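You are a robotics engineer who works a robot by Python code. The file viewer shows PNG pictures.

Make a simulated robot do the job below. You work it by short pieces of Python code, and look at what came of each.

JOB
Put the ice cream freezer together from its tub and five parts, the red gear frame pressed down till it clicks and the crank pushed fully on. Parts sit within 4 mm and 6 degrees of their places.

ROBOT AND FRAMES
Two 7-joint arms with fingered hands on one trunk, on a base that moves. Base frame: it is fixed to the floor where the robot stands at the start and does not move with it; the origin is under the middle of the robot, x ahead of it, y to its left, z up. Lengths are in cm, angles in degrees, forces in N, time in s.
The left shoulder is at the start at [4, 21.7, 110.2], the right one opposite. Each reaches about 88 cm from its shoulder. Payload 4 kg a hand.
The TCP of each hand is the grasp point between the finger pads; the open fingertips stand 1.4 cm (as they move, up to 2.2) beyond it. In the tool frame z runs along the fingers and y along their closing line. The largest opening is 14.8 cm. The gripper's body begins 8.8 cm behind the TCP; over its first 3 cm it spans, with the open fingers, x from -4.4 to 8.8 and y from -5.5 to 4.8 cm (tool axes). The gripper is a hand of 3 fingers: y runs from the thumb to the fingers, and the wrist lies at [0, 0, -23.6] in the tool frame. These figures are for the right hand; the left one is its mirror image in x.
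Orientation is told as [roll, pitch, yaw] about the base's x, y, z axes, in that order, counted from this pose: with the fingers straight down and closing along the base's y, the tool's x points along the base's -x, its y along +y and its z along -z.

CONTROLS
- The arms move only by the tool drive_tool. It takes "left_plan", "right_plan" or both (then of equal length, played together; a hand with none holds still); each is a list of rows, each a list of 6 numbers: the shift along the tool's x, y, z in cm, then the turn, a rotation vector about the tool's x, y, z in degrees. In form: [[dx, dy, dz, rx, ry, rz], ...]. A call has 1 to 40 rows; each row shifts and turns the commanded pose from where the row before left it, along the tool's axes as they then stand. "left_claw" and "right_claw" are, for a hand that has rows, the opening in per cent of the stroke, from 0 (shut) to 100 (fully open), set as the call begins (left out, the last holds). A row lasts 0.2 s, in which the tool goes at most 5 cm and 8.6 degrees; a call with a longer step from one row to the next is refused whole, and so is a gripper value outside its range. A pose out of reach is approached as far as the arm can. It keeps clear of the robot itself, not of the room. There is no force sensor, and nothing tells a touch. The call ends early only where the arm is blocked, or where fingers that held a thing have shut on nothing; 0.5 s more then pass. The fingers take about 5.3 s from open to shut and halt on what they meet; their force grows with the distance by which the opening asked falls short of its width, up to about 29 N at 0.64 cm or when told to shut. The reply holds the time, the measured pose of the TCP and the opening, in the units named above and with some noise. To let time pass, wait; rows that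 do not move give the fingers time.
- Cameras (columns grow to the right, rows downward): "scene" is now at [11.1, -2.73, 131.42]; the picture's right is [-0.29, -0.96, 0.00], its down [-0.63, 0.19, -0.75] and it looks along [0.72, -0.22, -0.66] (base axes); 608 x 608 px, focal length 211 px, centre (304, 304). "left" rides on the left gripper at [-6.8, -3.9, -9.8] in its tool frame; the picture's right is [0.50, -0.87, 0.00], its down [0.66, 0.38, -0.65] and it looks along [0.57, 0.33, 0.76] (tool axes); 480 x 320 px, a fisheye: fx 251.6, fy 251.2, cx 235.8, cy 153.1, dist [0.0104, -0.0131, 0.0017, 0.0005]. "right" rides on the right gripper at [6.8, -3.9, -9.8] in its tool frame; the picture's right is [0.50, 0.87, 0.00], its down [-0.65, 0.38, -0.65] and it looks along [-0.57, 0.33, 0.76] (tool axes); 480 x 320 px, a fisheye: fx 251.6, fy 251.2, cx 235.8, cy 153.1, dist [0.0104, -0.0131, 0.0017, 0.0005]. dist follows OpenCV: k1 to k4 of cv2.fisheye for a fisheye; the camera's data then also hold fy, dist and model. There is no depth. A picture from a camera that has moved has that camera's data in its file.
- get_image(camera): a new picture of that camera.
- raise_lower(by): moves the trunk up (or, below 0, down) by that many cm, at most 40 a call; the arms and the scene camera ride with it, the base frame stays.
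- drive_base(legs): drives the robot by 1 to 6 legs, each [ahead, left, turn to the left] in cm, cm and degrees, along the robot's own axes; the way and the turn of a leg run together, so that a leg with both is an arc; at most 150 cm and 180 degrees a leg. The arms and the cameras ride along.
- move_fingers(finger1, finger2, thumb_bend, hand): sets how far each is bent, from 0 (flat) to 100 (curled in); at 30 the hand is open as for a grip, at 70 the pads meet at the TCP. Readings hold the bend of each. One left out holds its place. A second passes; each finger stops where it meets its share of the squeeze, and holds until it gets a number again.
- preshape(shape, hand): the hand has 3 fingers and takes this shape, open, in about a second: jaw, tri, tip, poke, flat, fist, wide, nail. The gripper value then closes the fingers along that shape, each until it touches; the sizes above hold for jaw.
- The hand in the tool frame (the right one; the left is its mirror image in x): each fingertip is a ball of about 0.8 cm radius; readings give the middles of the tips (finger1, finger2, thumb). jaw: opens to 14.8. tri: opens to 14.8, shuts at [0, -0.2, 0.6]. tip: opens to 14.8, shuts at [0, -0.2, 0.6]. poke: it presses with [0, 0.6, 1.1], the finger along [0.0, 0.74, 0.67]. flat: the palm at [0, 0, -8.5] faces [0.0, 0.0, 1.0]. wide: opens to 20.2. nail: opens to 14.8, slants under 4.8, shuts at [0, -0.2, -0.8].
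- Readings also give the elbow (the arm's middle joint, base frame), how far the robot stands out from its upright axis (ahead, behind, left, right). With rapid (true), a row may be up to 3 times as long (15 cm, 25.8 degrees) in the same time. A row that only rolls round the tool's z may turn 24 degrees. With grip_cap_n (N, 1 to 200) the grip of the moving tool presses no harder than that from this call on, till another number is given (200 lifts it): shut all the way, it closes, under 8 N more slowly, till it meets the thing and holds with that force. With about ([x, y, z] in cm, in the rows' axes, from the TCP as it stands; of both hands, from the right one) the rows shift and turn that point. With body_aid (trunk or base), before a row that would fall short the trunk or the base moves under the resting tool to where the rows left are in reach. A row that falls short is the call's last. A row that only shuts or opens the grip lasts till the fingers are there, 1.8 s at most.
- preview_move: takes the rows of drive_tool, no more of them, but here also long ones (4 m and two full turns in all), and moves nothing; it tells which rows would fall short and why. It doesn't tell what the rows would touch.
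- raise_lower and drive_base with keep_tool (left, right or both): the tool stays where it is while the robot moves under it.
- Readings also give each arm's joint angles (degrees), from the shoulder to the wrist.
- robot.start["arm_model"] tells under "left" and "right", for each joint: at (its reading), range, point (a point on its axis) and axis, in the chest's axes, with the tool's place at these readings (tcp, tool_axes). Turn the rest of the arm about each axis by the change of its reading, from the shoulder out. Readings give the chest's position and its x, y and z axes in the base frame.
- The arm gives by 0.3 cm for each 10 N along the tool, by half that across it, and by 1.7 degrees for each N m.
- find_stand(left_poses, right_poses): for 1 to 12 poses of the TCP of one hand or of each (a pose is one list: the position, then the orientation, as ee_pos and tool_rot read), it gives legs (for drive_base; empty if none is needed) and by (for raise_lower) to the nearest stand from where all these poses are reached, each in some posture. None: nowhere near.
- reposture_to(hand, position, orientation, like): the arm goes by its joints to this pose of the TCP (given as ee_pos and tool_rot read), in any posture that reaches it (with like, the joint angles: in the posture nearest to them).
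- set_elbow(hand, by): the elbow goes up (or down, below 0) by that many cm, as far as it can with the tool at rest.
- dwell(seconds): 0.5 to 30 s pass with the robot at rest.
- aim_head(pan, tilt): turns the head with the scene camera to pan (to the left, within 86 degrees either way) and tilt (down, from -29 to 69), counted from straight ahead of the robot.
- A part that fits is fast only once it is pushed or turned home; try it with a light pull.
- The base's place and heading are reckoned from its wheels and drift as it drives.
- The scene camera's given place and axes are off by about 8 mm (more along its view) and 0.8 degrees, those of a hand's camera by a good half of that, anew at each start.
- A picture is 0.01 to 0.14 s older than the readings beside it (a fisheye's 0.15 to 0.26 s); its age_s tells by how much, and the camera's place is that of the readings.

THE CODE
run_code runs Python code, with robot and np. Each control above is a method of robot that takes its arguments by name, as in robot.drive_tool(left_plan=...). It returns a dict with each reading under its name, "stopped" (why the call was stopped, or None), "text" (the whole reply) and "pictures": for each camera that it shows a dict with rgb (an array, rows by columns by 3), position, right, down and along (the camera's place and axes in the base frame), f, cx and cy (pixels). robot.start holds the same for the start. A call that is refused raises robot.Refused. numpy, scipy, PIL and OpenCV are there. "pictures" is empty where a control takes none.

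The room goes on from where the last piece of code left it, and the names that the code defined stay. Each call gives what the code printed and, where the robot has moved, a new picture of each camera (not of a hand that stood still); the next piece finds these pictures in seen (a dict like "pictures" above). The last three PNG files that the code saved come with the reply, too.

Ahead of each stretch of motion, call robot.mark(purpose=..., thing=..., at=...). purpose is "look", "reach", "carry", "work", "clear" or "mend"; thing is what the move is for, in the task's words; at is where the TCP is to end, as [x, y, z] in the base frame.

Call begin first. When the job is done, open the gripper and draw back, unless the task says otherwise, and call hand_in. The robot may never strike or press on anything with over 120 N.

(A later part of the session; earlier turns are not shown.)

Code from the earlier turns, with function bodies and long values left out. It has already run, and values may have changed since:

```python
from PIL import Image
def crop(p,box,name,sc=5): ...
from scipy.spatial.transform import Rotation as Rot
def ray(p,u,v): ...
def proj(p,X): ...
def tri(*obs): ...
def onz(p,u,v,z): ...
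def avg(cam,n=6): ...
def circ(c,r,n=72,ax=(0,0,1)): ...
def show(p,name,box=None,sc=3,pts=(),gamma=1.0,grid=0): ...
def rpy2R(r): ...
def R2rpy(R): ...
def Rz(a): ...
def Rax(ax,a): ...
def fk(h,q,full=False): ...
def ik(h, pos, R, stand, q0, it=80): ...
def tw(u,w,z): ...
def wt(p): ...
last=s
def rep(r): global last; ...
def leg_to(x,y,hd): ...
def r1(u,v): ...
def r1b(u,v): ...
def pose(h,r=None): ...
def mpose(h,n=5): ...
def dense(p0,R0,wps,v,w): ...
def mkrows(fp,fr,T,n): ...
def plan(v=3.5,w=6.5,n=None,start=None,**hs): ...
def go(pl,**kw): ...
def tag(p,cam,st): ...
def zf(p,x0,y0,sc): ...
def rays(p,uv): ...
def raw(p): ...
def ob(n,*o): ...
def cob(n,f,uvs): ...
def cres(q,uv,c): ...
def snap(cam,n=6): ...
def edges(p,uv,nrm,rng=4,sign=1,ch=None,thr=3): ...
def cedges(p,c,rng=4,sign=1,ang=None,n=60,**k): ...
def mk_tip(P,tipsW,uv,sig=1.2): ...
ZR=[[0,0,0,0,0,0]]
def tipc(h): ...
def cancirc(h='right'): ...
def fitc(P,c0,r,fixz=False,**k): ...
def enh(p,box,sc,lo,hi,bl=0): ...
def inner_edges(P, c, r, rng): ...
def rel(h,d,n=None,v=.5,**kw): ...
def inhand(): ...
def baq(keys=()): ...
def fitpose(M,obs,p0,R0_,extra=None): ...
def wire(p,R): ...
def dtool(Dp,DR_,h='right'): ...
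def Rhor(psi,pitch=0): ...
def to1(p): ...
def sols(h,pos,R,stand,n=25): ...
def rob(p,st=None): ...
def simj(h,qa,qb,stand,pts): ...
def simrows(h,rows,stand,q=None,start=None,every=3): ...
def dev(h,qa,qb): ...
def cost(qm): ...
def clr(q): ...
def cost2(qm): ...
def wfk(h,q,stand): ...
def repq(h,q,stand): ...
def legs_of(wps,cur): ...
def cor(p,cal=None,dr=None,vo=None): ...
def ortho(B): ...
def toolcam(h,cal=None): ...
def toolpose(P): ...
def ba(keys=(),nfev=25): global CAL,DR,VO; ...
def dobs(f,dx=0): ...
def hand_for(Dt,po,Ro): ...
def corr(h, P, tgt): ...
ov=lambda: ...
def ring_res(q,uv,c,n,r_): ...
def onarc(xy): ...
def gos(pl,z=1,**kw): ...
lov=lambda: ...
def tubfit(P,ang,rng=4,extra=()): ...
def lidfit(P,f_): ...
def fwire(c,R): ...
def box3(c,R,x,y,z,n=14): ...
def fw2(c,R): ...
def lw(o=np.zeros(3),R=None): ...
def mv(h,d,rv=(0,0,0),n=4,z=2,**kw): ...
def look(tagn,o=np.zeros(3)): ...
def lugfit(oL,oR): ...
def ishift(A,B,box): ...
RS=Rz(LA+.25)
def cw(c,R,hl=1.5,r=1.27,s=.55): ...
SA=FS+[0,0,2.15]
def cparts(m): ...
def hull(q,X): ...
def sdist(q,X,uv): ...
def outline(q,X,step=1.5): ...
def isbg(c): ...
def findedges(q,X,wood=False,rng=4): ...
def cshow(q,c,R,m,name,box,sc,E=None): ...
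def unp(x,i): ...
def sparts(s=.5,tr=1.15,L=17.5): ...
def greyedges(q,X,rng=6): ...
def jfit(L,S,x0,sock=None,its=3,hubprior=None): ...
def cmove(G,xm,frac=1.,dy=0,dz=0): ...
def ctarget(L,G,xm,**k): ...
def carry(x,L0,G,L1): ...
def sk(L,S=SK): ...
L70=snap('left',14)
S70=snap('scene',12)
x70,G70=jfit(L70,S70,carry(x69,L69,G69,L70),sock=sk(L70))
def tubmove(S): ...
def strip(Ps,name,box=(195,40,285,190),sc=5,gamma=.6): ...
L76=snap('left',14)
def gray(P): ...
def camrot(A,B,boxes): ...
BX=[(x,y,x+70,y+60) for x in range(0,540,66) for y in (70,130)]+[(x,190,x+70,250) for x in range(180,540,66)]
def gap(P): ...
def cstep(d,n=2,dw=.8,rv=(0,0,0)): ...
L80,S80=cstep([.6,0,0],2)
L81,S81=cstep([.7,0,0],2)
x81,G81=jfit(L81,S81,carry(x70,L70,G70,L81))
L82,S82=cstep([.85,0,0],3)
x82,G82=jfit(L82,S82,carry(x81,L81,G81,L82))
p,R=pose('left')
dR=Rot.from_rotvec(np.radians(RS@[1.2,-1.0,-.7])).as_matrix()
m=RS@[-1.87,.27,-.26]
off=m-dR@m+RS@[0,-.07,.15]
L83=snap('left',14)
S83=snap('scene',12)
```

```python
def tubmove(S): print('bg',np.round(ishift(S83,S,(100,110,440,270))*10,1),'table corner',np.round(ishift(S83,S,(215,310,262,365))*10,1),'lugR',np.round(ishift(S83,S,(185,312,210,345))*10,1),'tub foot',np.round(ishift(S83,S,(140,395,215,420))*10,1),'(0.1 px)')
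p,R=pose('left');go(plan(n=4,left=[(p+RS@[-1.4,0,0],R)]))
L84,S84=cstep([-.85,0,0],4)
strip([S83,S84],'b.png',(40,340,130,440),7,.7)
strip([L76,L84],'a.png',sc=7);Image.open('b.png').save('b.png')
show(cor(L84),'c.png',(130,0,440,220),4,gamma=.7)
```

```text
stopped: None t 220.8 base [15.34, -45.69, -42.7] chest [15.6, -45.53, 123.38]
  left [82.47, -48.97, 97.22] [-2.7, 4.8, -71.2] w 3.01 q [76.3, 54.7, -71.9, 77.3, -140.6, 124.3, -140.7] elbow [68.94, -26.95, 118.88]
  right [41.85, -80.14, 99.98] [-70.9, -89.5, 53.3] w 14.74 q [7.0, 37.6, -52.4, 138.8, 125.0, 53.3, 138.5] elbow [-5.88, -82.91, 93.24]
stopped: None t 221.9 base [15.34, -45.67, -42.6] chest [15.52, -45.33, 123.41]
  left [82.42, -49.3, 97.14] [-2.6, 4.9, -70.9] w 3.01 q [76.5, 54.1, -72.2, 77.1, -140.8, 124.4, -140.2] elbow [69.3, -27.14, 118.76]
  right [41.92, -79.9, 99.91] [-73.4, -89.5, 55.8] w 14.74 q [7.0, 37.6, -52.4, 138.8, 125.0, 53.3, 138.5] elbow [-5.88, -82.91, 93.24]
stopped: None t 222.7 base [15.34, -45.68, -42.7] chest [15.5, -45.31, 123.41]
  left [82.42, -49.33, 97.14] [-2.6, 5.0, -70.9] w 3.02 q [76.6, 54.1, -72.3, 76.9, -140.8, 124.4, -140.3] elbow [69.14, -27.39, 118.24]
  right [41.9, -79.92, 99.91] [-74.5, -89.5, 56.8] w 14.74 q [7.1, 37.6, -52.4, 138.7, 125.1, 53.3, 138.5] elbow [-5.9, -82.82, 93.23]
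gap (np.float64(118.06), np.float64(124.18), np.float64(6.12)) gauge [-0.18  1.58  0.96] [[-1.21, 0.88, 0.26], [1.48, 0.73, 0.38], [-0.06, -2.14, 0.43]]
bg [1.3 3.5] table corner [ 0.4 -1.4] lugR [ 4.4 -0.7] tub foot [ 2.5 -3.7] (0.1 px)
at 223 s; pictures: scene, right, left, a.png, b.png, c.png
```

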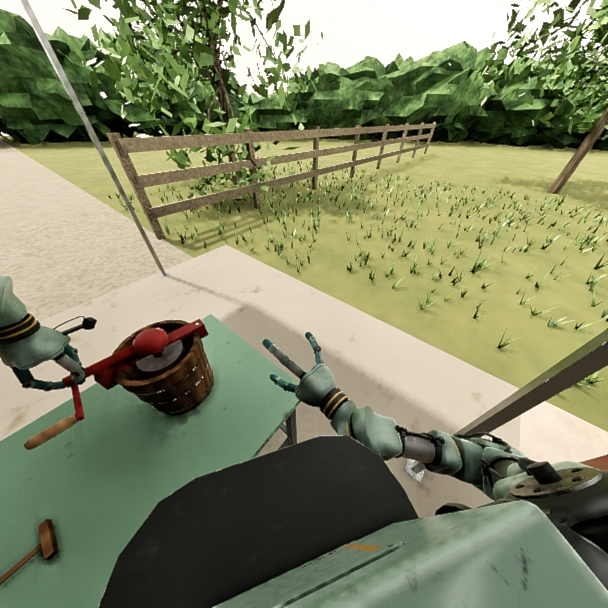

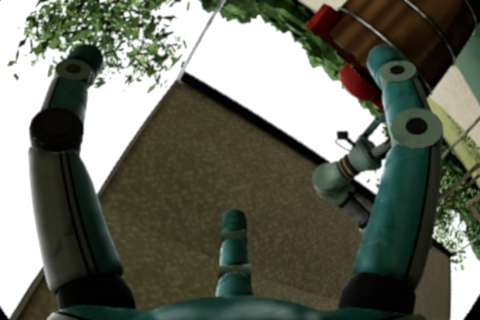

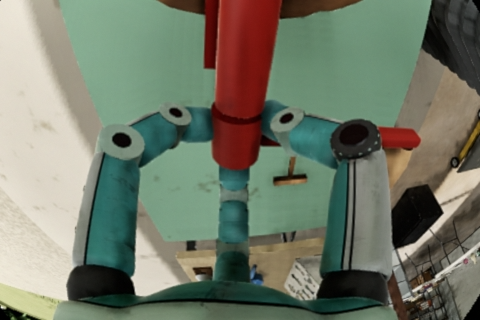

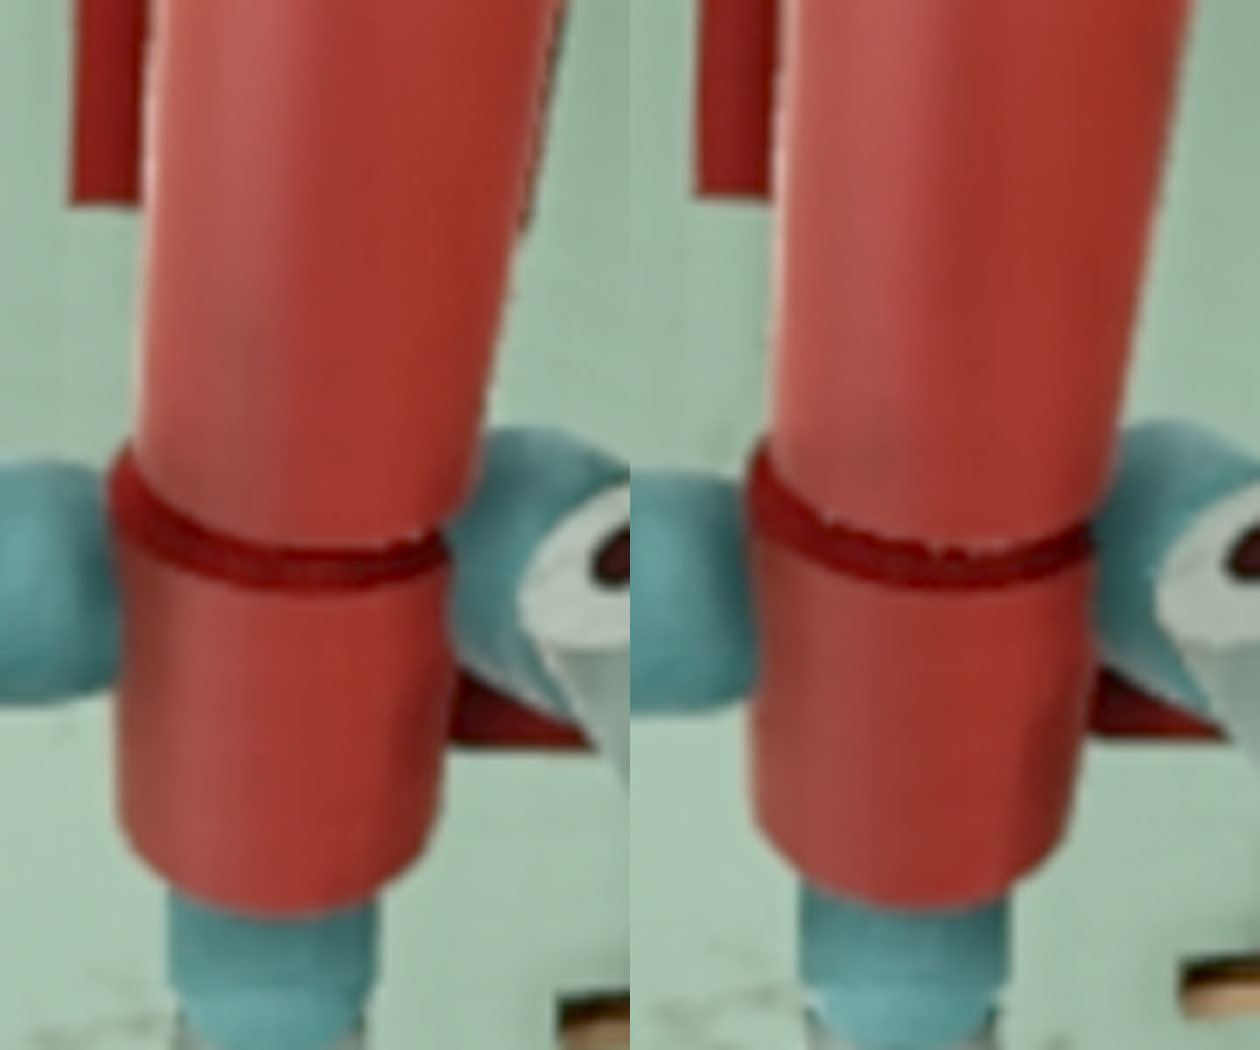

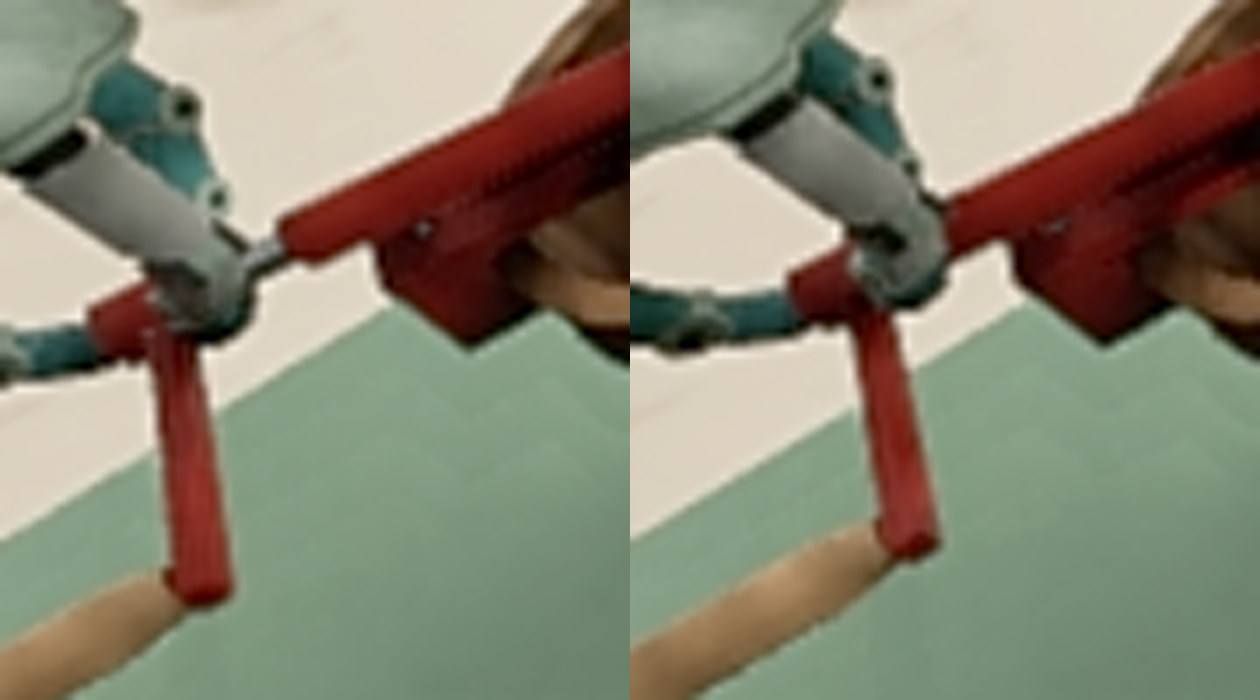

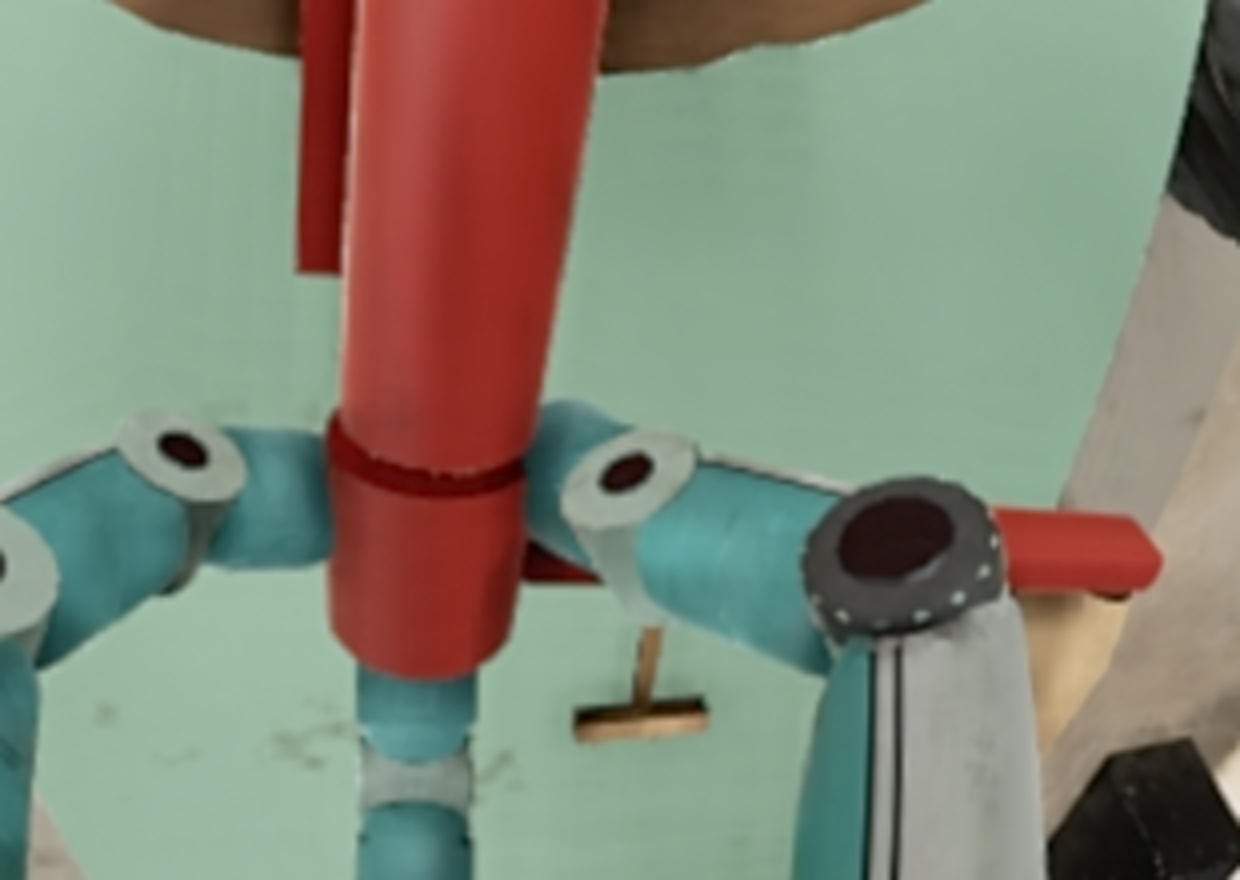

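```python
L85,S85=cstep([-.6,0,.05],3)
strip([S84,S85],'b.png',(40,340,130,440),7,.7)
strip([L84,L85],'a.png',sc=7);Image.open('b.png').save('b.png')
show(cor(L85),'c.png',(130,0,440,220),4,gamma=.7)
```

```text
stopped: None t 223.7 base [15.34, -45.68, -42.7] chest [15.6, -45.28, 123.41]
  left [82.35, -49.61, 97.15] [-2.6, 5.2, -71.1] w 2.96 q [76.9, 53.4, -72.7, 76.4, -140.9, 124.6, -140.5] elbow [68.97, -27.93, 118.86]
  right [41.94, -79.87, 99.92] [-74.0, -89.4, 56.2] w 14.74 q [7.1, 37.6, -52.4, 138.7, 125.1, 53.3, 138.5] elbow [-5.9, -82.82, 93.23]
stopped: None t 224.5 base [15.34, -45.68, -42.7] chest [15.6, -45.26, 123.41]
  left [82.35, -49.63, 97.15] [-2.5, 5.0, -71.4] w 2.96 q [76.9, 53.4, -72.7, 76.4, -140.9, 124.6, -140.5] elbow [68.97, -27.93, 118.86]
  right [41.93, -79.86, 99.93] [-75.4, -89.4, 57.6] w 14.74 q [7.1, 37.6, -52.4, 138.7, 125.1, 53.3, 138.5] elbow [-5.9, -82.82, 93.23]
gap (np.float64(121.9), np.float64(127.6), np.float64(5.7)) gauge [-0.42  2.47  1.44] [[-1.03, 1.05, 0.3], [1.45, 1.04, 0.35], [0.0, -1.99, 0.41]]
bg [1.6 5.3] table corner [-19.3 -15. ] lugR [10.6 -4.4] tub foot [ 13.  -15.1] (0.1 px)
at 225 s; pictures: scene, left, a.png, b.png, c.png
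```

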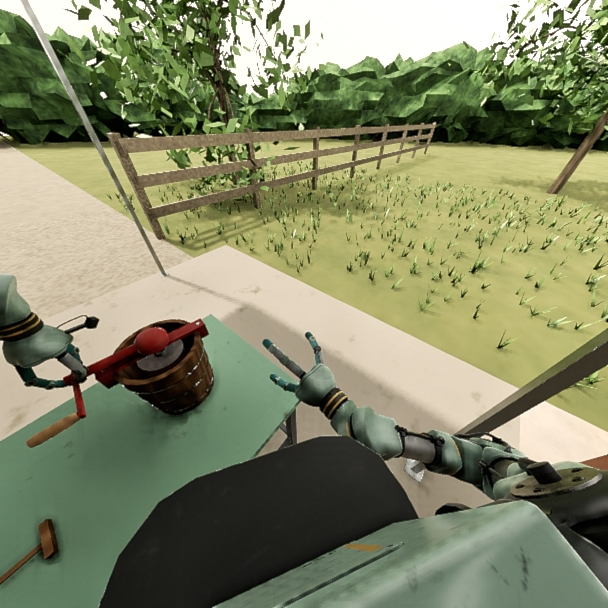

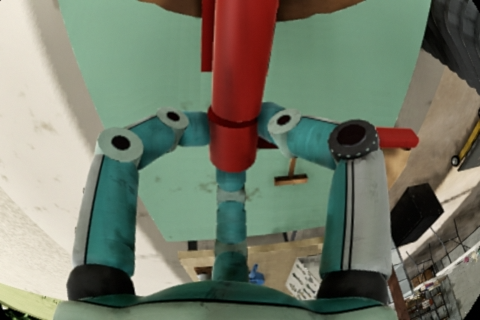

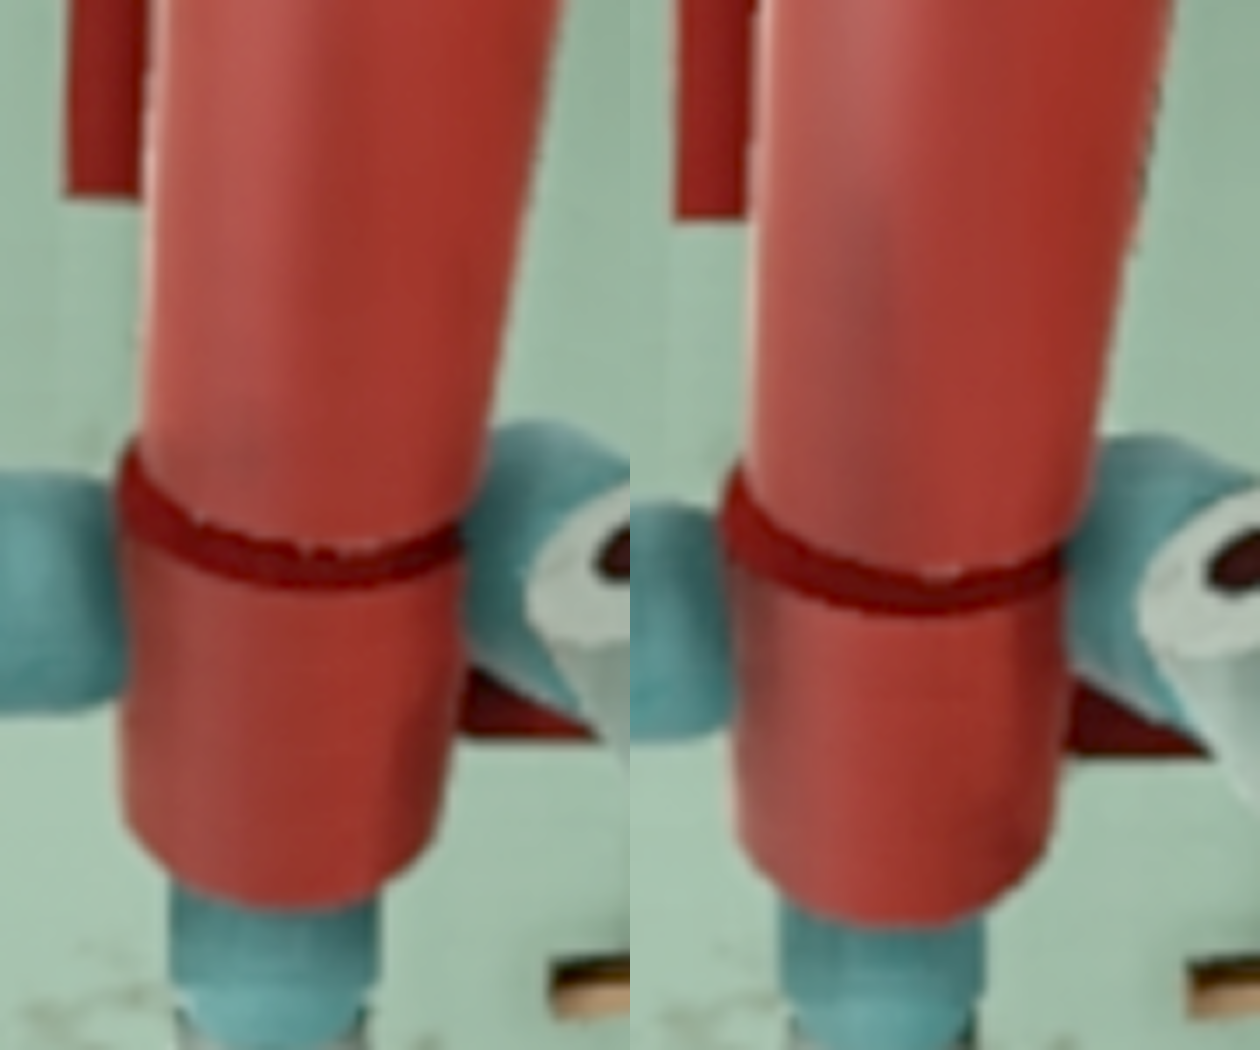

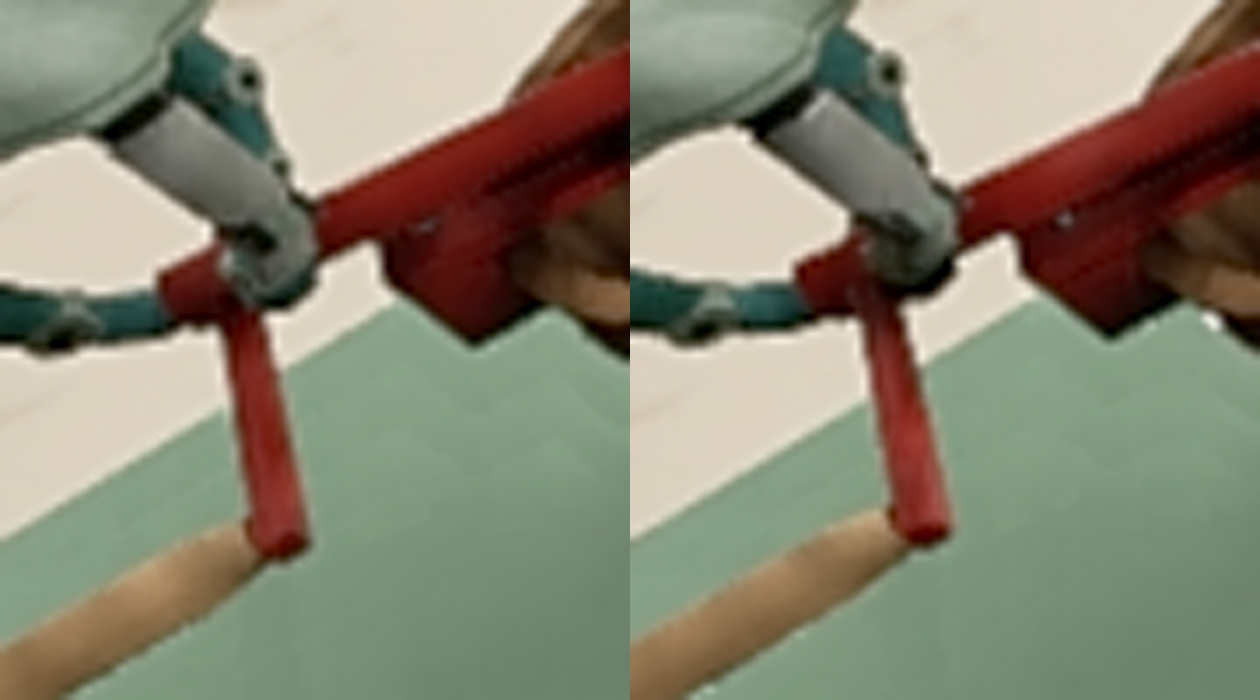

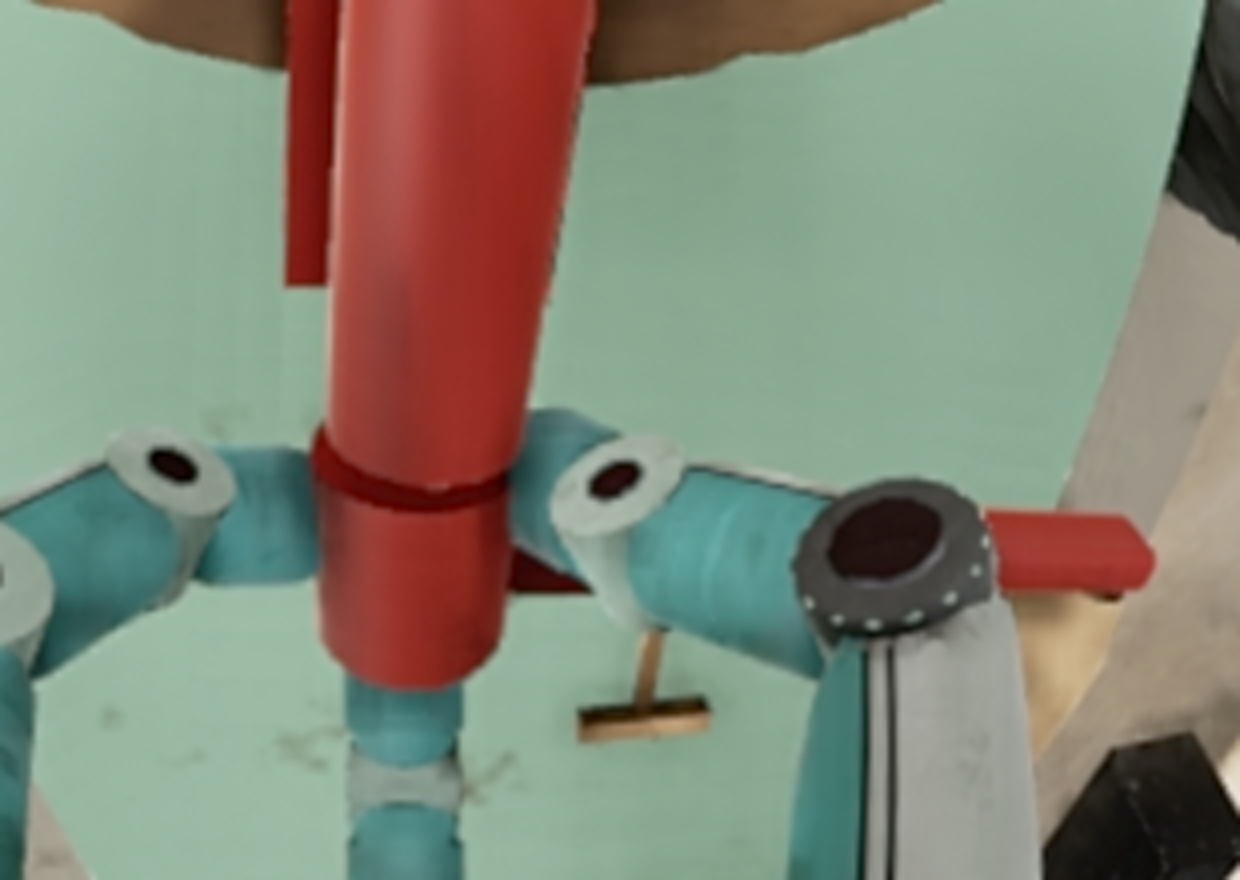

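```python
L86,S86=cstep([.95,0,0],3)
strip([S85,S86],'b.png',(40,340,130,440),7,.7)
strip([L85,L86],'a.png',sc=7);Image.open('b.png').save('b.png')
show(cor(L86),'c.png',(130,0,440,220),4,gamma=.7)
```

```text
stopped: None t 225.4 base [15.34, -45.71, -42.7] chest [15.6, -45.58, 123.49]
  left [82.38, -49.59, 97.01] [-2.8, 4.9, -71.6] w 3.01 q [76.7, 54.1, -72.5, 76.9, -140.4, 124.1, -140.6] elbow [68.92, -27.74, 118.69]
  right [41.77, -80.13, 99.91] [-70.7, -89.5, 52.8] w 14.74 q [7.0, 37.6, -52.4, 138.8, 125.1, 53.3, 138.5] elbow [-6.13, -82.91, 93.21]
stopped: None t 226.2 base [15.34, -45.69, -42.7] chest [15.6, -45.6, 123.49]
  left [82.39, -49.58, 97.02] [-2.7, 4.8, -71.6] w 3.01 q [76.7, 54.1, -72.4, 76.9, -140.4, 124.1, -140.5] elbow [68.94, -27.41, 118.73]
  right [41.78, -80.1, 99.91] [-70.8, -89.5, 53.0] w 14.74 q [7.0, 37.6, -52.4, 138.8, 125.0, 53.3, 138.5] elbow [-6.13, -82.91, 93.21]
gap (np.float64(119.34), np.float64(125.78), np.float64(6.44)) gauge [0.02 0.38 0.13] [[-1.03, 1.05, 0.3], [1.51, 0.9, 0.4], [0.0, -1.99, 0.41]]
bg [-0.3  0. ] table corner [ 0.  -0.3] lugR [ 4.5 -1.4] tub foot [ 3.3 -5.3] (0.1 px)
at 226 s; pictures: scene, right, a.png, b.png, c.png
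```

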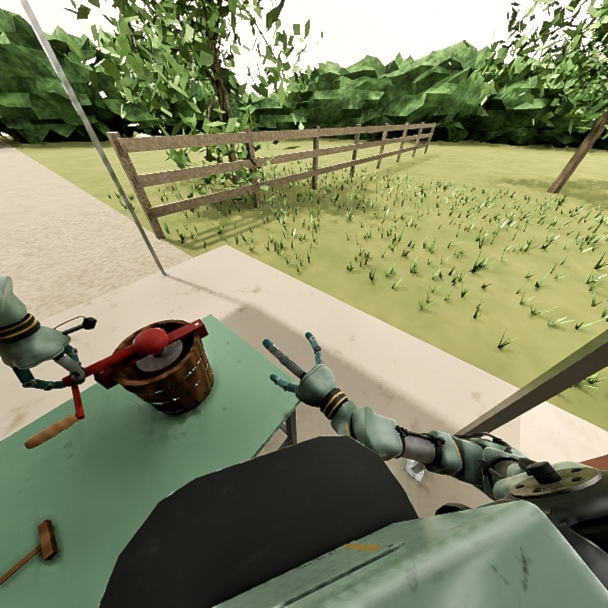

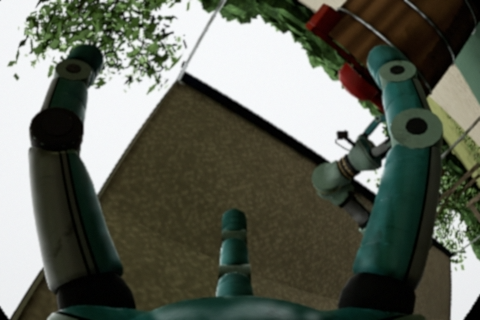

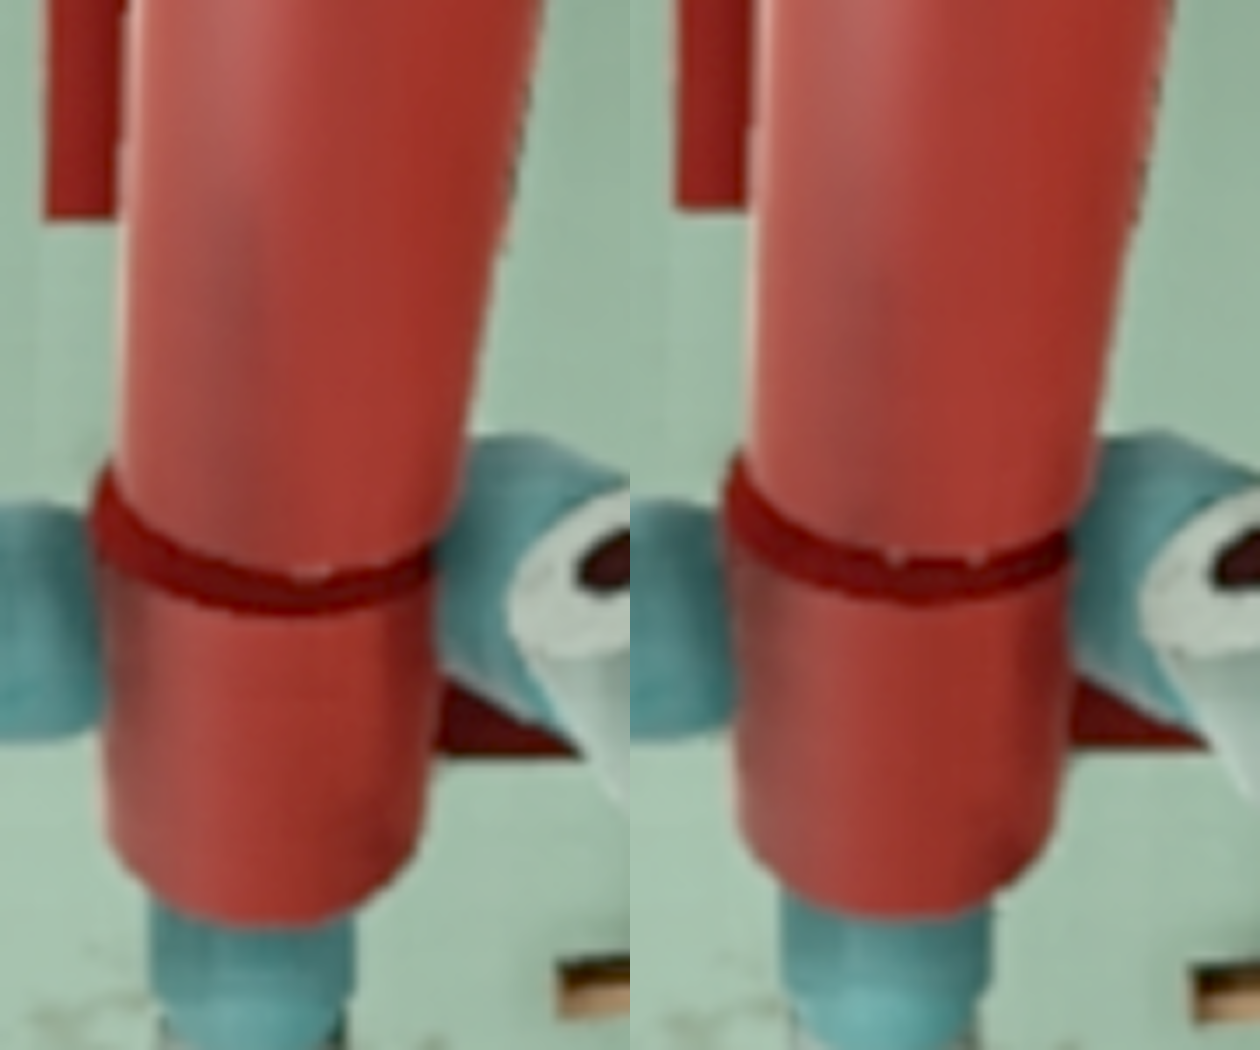

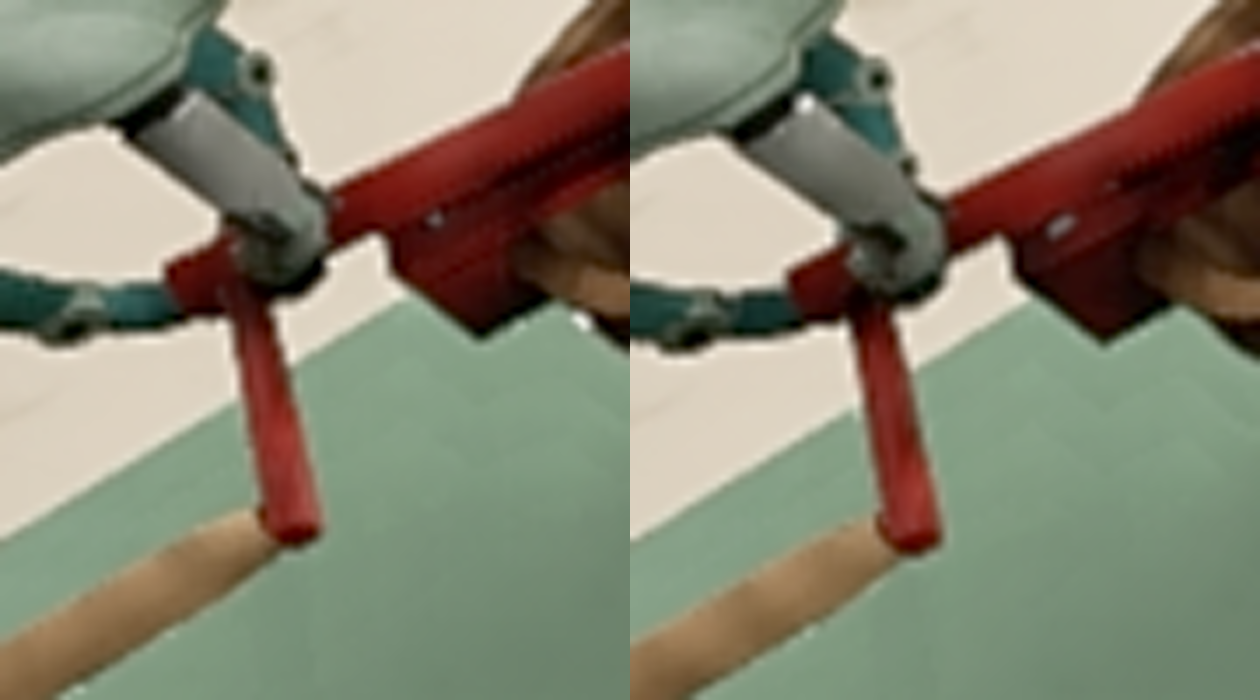

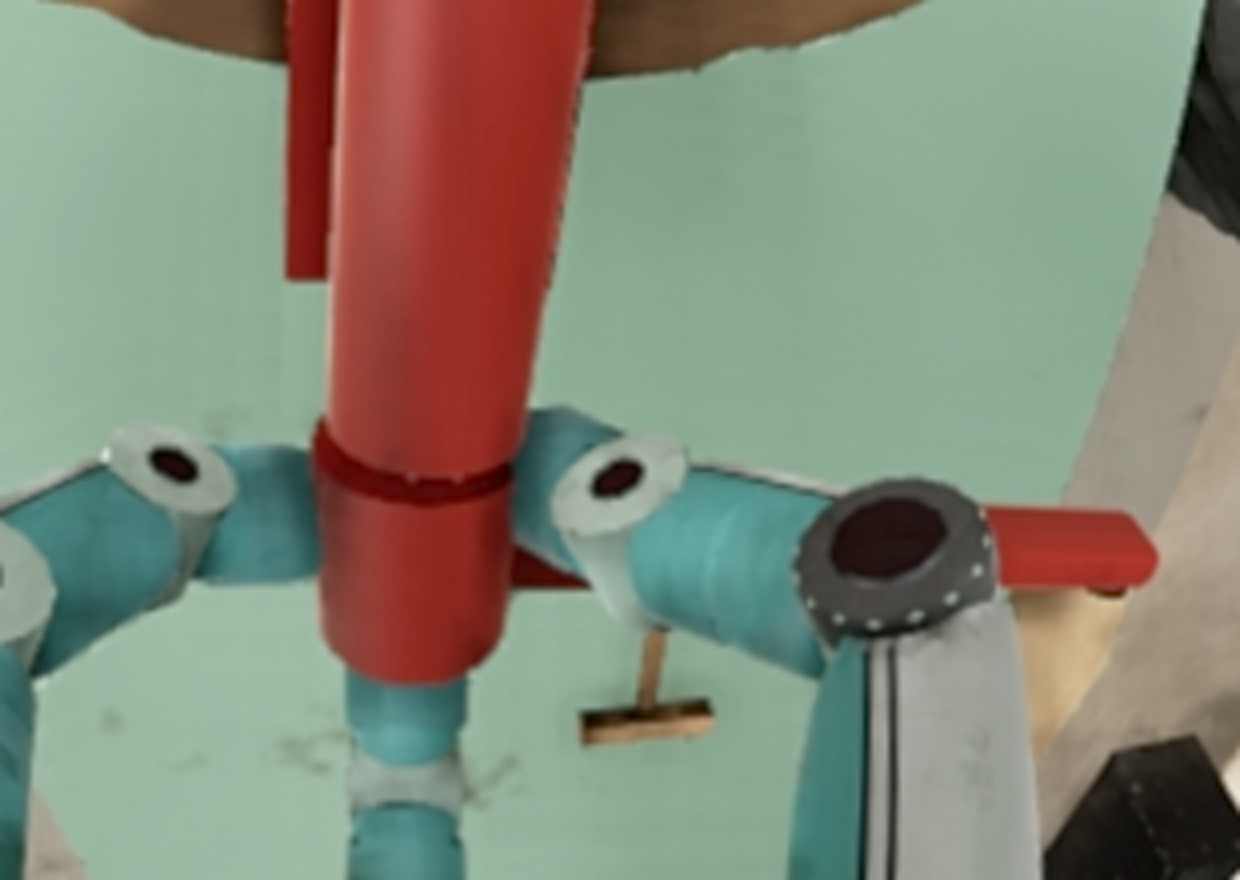

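```python
L87,S87=cstep([.29,0,0],1,dw=1.2)
strip([L86,L87],'a.png',sc=7);Image.open('a.png').save('a.png')
```

```text
stopped: None t 226.7 base [15.34, -45.69, -42.7] chest [15.66, -45.57, 123.42]
  left [82.36, -49.45, 97.04] [-2.7, 4.8, -71.7] w 3.01 q [76.6, 54.3, -72.4, 77.0, -140.2, 124.0, -140.7] elbow [68.99, -27.23, 118.93]
  right [41.78, -80.13, 99.9] [-69.1, -89.5, 51.4] w 14.74 q [7.0, 37.6, -52.4, 138.8, 125.0, 53.3, 138.5] elbow [-6.13, -82.91, 93.21]
stopped: None t 227.9 base [15.34, -45.69, -42.7] chest [15.66, -45.56, 123.42]
  left [82.37, -49.4, 97.04] [-2.7, 4.8, -71.7] w 3.01 q [76.6, 54.3, -72.4, 77.0, -140.2, 123.9, -140.7] elbow [68.99, -27.23, 118.93]
  right [41.78, -80.12, 99.9] [-69.8, -89.5, 52.0] w 14.74 q [7.0, 37.6, -52.4, 138.8, 125.0, 53.3, 138.5] elbow [-6.13, -82.91, 93.21]
gap (np.float64(116.56), np.float64(125.18), np.float64(8.62)) gauge [-0.1  -0.04  0.01] [[-1.1, 0.99, 0.28], [1.51, 0.9, 0.4], [0.0, -1.99, 0.41]]
bg [-0.2 -0.8] table corner [-0.9 -0.9] lugR [ 3.7 -1.1] tub foot [ 3.7 -4.8] (0.1 px)
at 228 s; pictures: scene, t1.png, a.png
```

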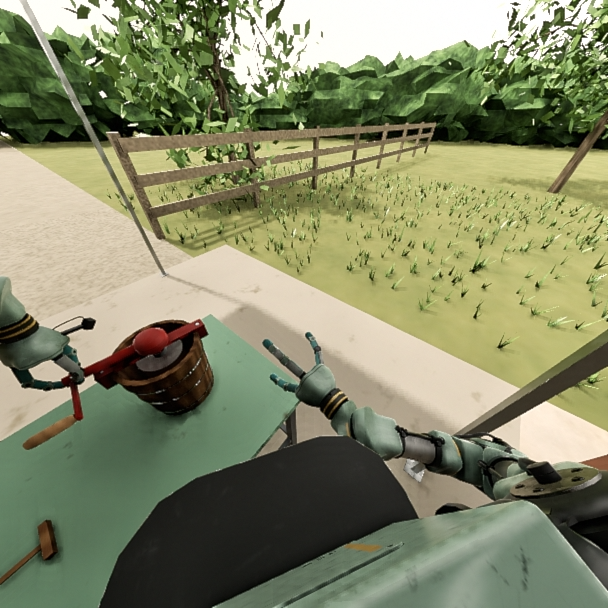

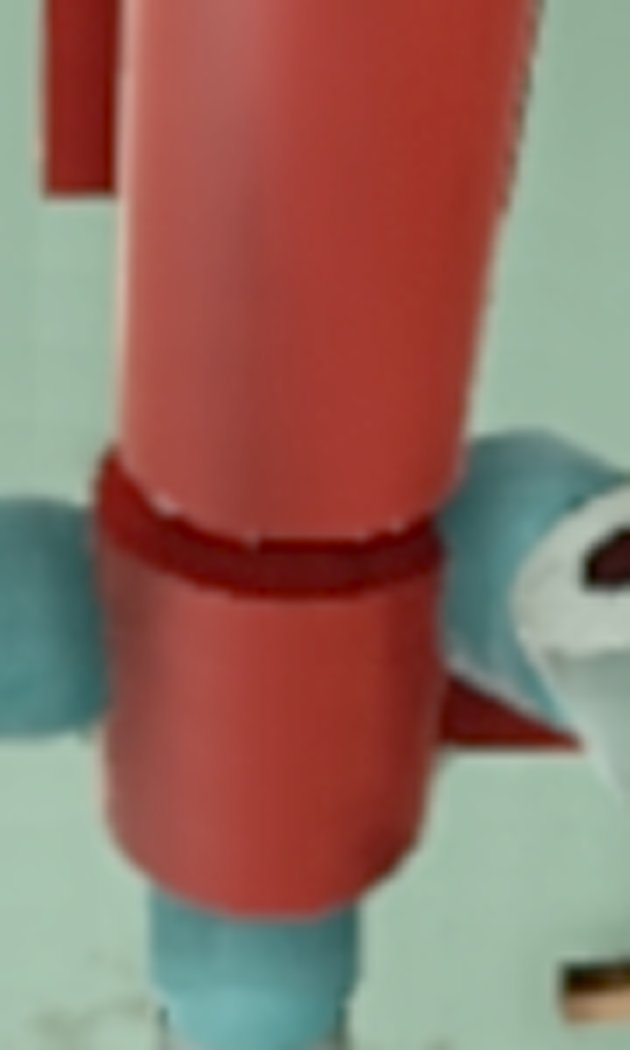

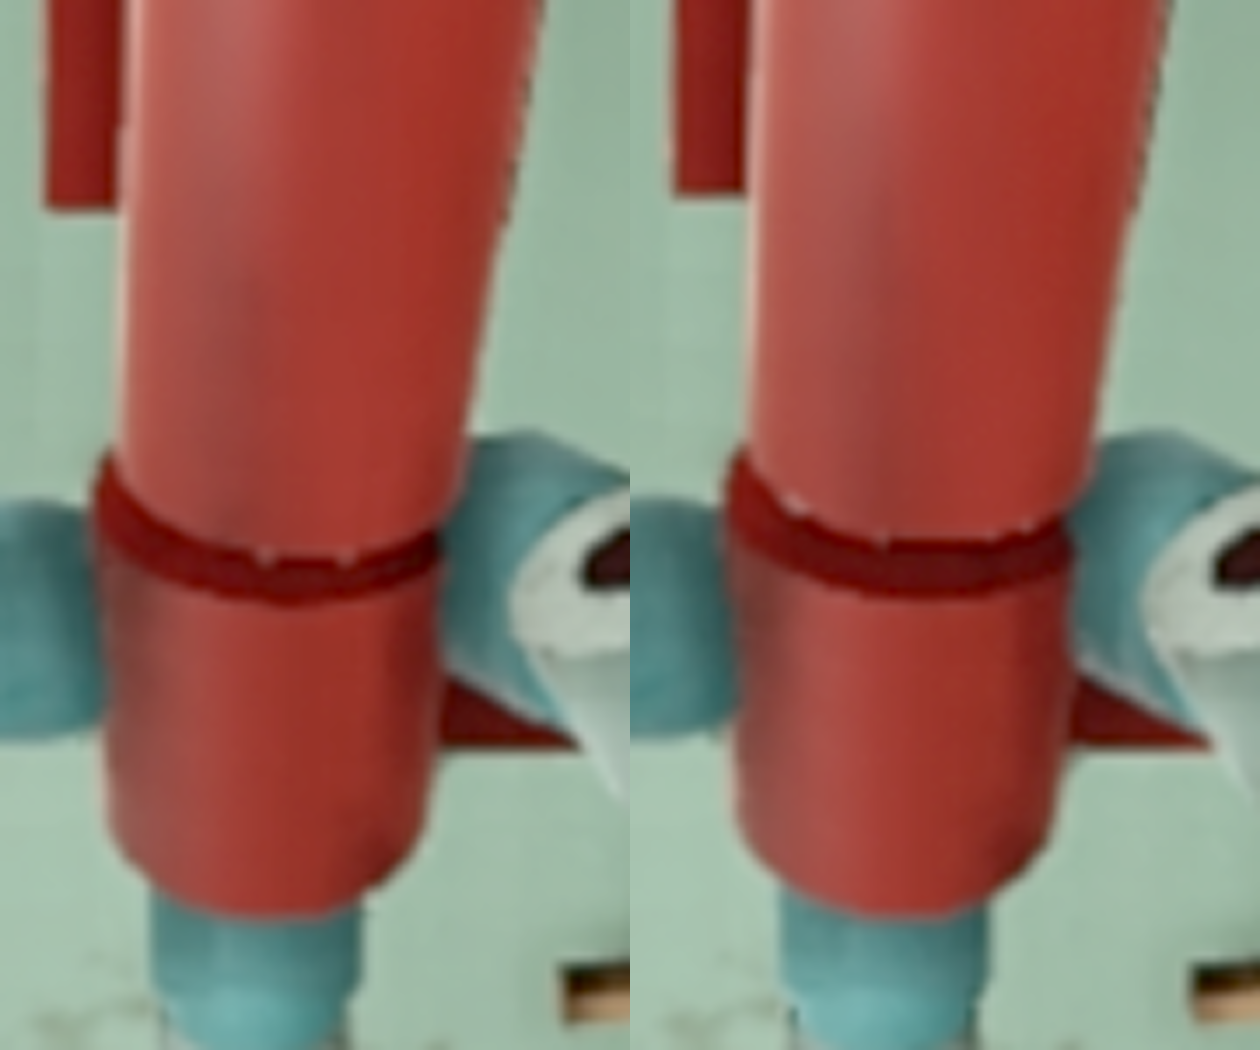

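```python
L88,S88=cstep([-.6,0,0],2,dw=.5)
go({'left_plan':ZR},left_claw=31);rep(robot.dwell(seconds=1.0))
L89=snap('left',14);S89=snap('scene',12);print('gap',gap(L89),'gauge',(RS.T@camrot(S70,S89,BX)).round(2),last['left_fingertips'])
strip([S88,S89],'b.png',(15,340,130,460),6,.7)
strip([L88,L89],'a.png',sc=7);Image.open('b.png').save('b.png')
show(cor(L89),'c.png',(130,0,440,220),4,gamma=.7)
```

```text
stopped: None t 228.6 base [15.34, -45.68, -42.7] chest [15.6, -45.46, 123.45]
  left [82.41, -49.49, 97.1] [-2.7, 5.0, -71.4] w 3.01 q [76.8, 54.0, -72.6, 76.7, -140.3, 124.1, -140.5] elbow [69.05, -27.39, 119.03]
  right [41.75, -79.99, 99.93] [-70.6, -89.5, 53.0] w 14.74 q [7.0, 37.6, -52.4, 138.8, 125.0, 53.3, 138.5] elbow [-6.13, -82.91, 93.21]
stopped: None t 229.1 base [15.34, -45.68, -42.7] chest [15.61, -45.44, 123.45]
  left [82.41, -49.5, 97.1] [-2.7, 5.1, -71.4] w 3.01 q [76.8, 53.9, -72.6, 76.8, -140.3, 124.1, -140.5] elbow [69.05, -27.39, 119.03]
  right [41.77, -79.98, 99.94] [-71.5, -89.6, 53.9] w 14.74 q [7.0, 37.6, -52.4, 138.8, 125.0, 53.3, 138.5] elbow [-6.13, -82.91, 93.21]
gap (np.float64(119.26), np.float64(125.82), np.float64(6.56)) gauge [-0.02  0.71  0.51] [[-1.1, 1.04, 0.2], [1.51, 0.9, 0.4], [0.0, -1.99, 0.41]]
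bg [1.2 0.3] table corner [-11.5 -21. ] lugR [ 7.2 -2.9] tub foot [ 2.8 -7.2] (0.1 px)
stopped: None t 230.5 base [15.33, -45.69, -42.7] chest [15.55, -45.51, 123.45]
  left [82.29, -49.75, 97.14] [-2.9, 4.9, -71.4] w 4.62 q [76.8, 53.8, -72.6, 76.8, -140.3, 124.2, -140.3] elbow [69.26, -27.66, 118.59]
  right [41.7, -80.04, 99.93] [-71.9, -89.6, 54.2] w 14.74 q [7.0, 37.6, -52.4, 138.8, 125.0, 53.3, 138.5] elbow [-6.13, -82.91, 93.21]
stopped: None t 231.5 base [15.34, -45.68, -42.7] chest [15.55, -45.5, 123.45]
  left [82.31, -49.72, 97.15] [-2.8, 4.9, -71.5] w 4.6 q [76.8, 53.8, -72.6, 76.9, -140.3, 124.2, -140.3] elbow [69.26, -27.66, 118.59]
  right [41.71, -80.04, 99.93] [-71.8, -89.5, 54.1] w 14.74 q [7.0, 37.6, -52.4, 138.8, 125.0, 53.3, 138.5] elbow [-6.13, -82.91, 93.21]
gap (np.float64(123.64), np.float64(130.3), np.float64(6.66)) gauge [-0.16  0.17  0.2 ] [[-2.62, 1.54, 0.43], [2.62, 1.53, 0.61], [-0.01, -3.07, 0.69]]
at 231 s; pictures: scene, left, a.png, b.png, c.png
```

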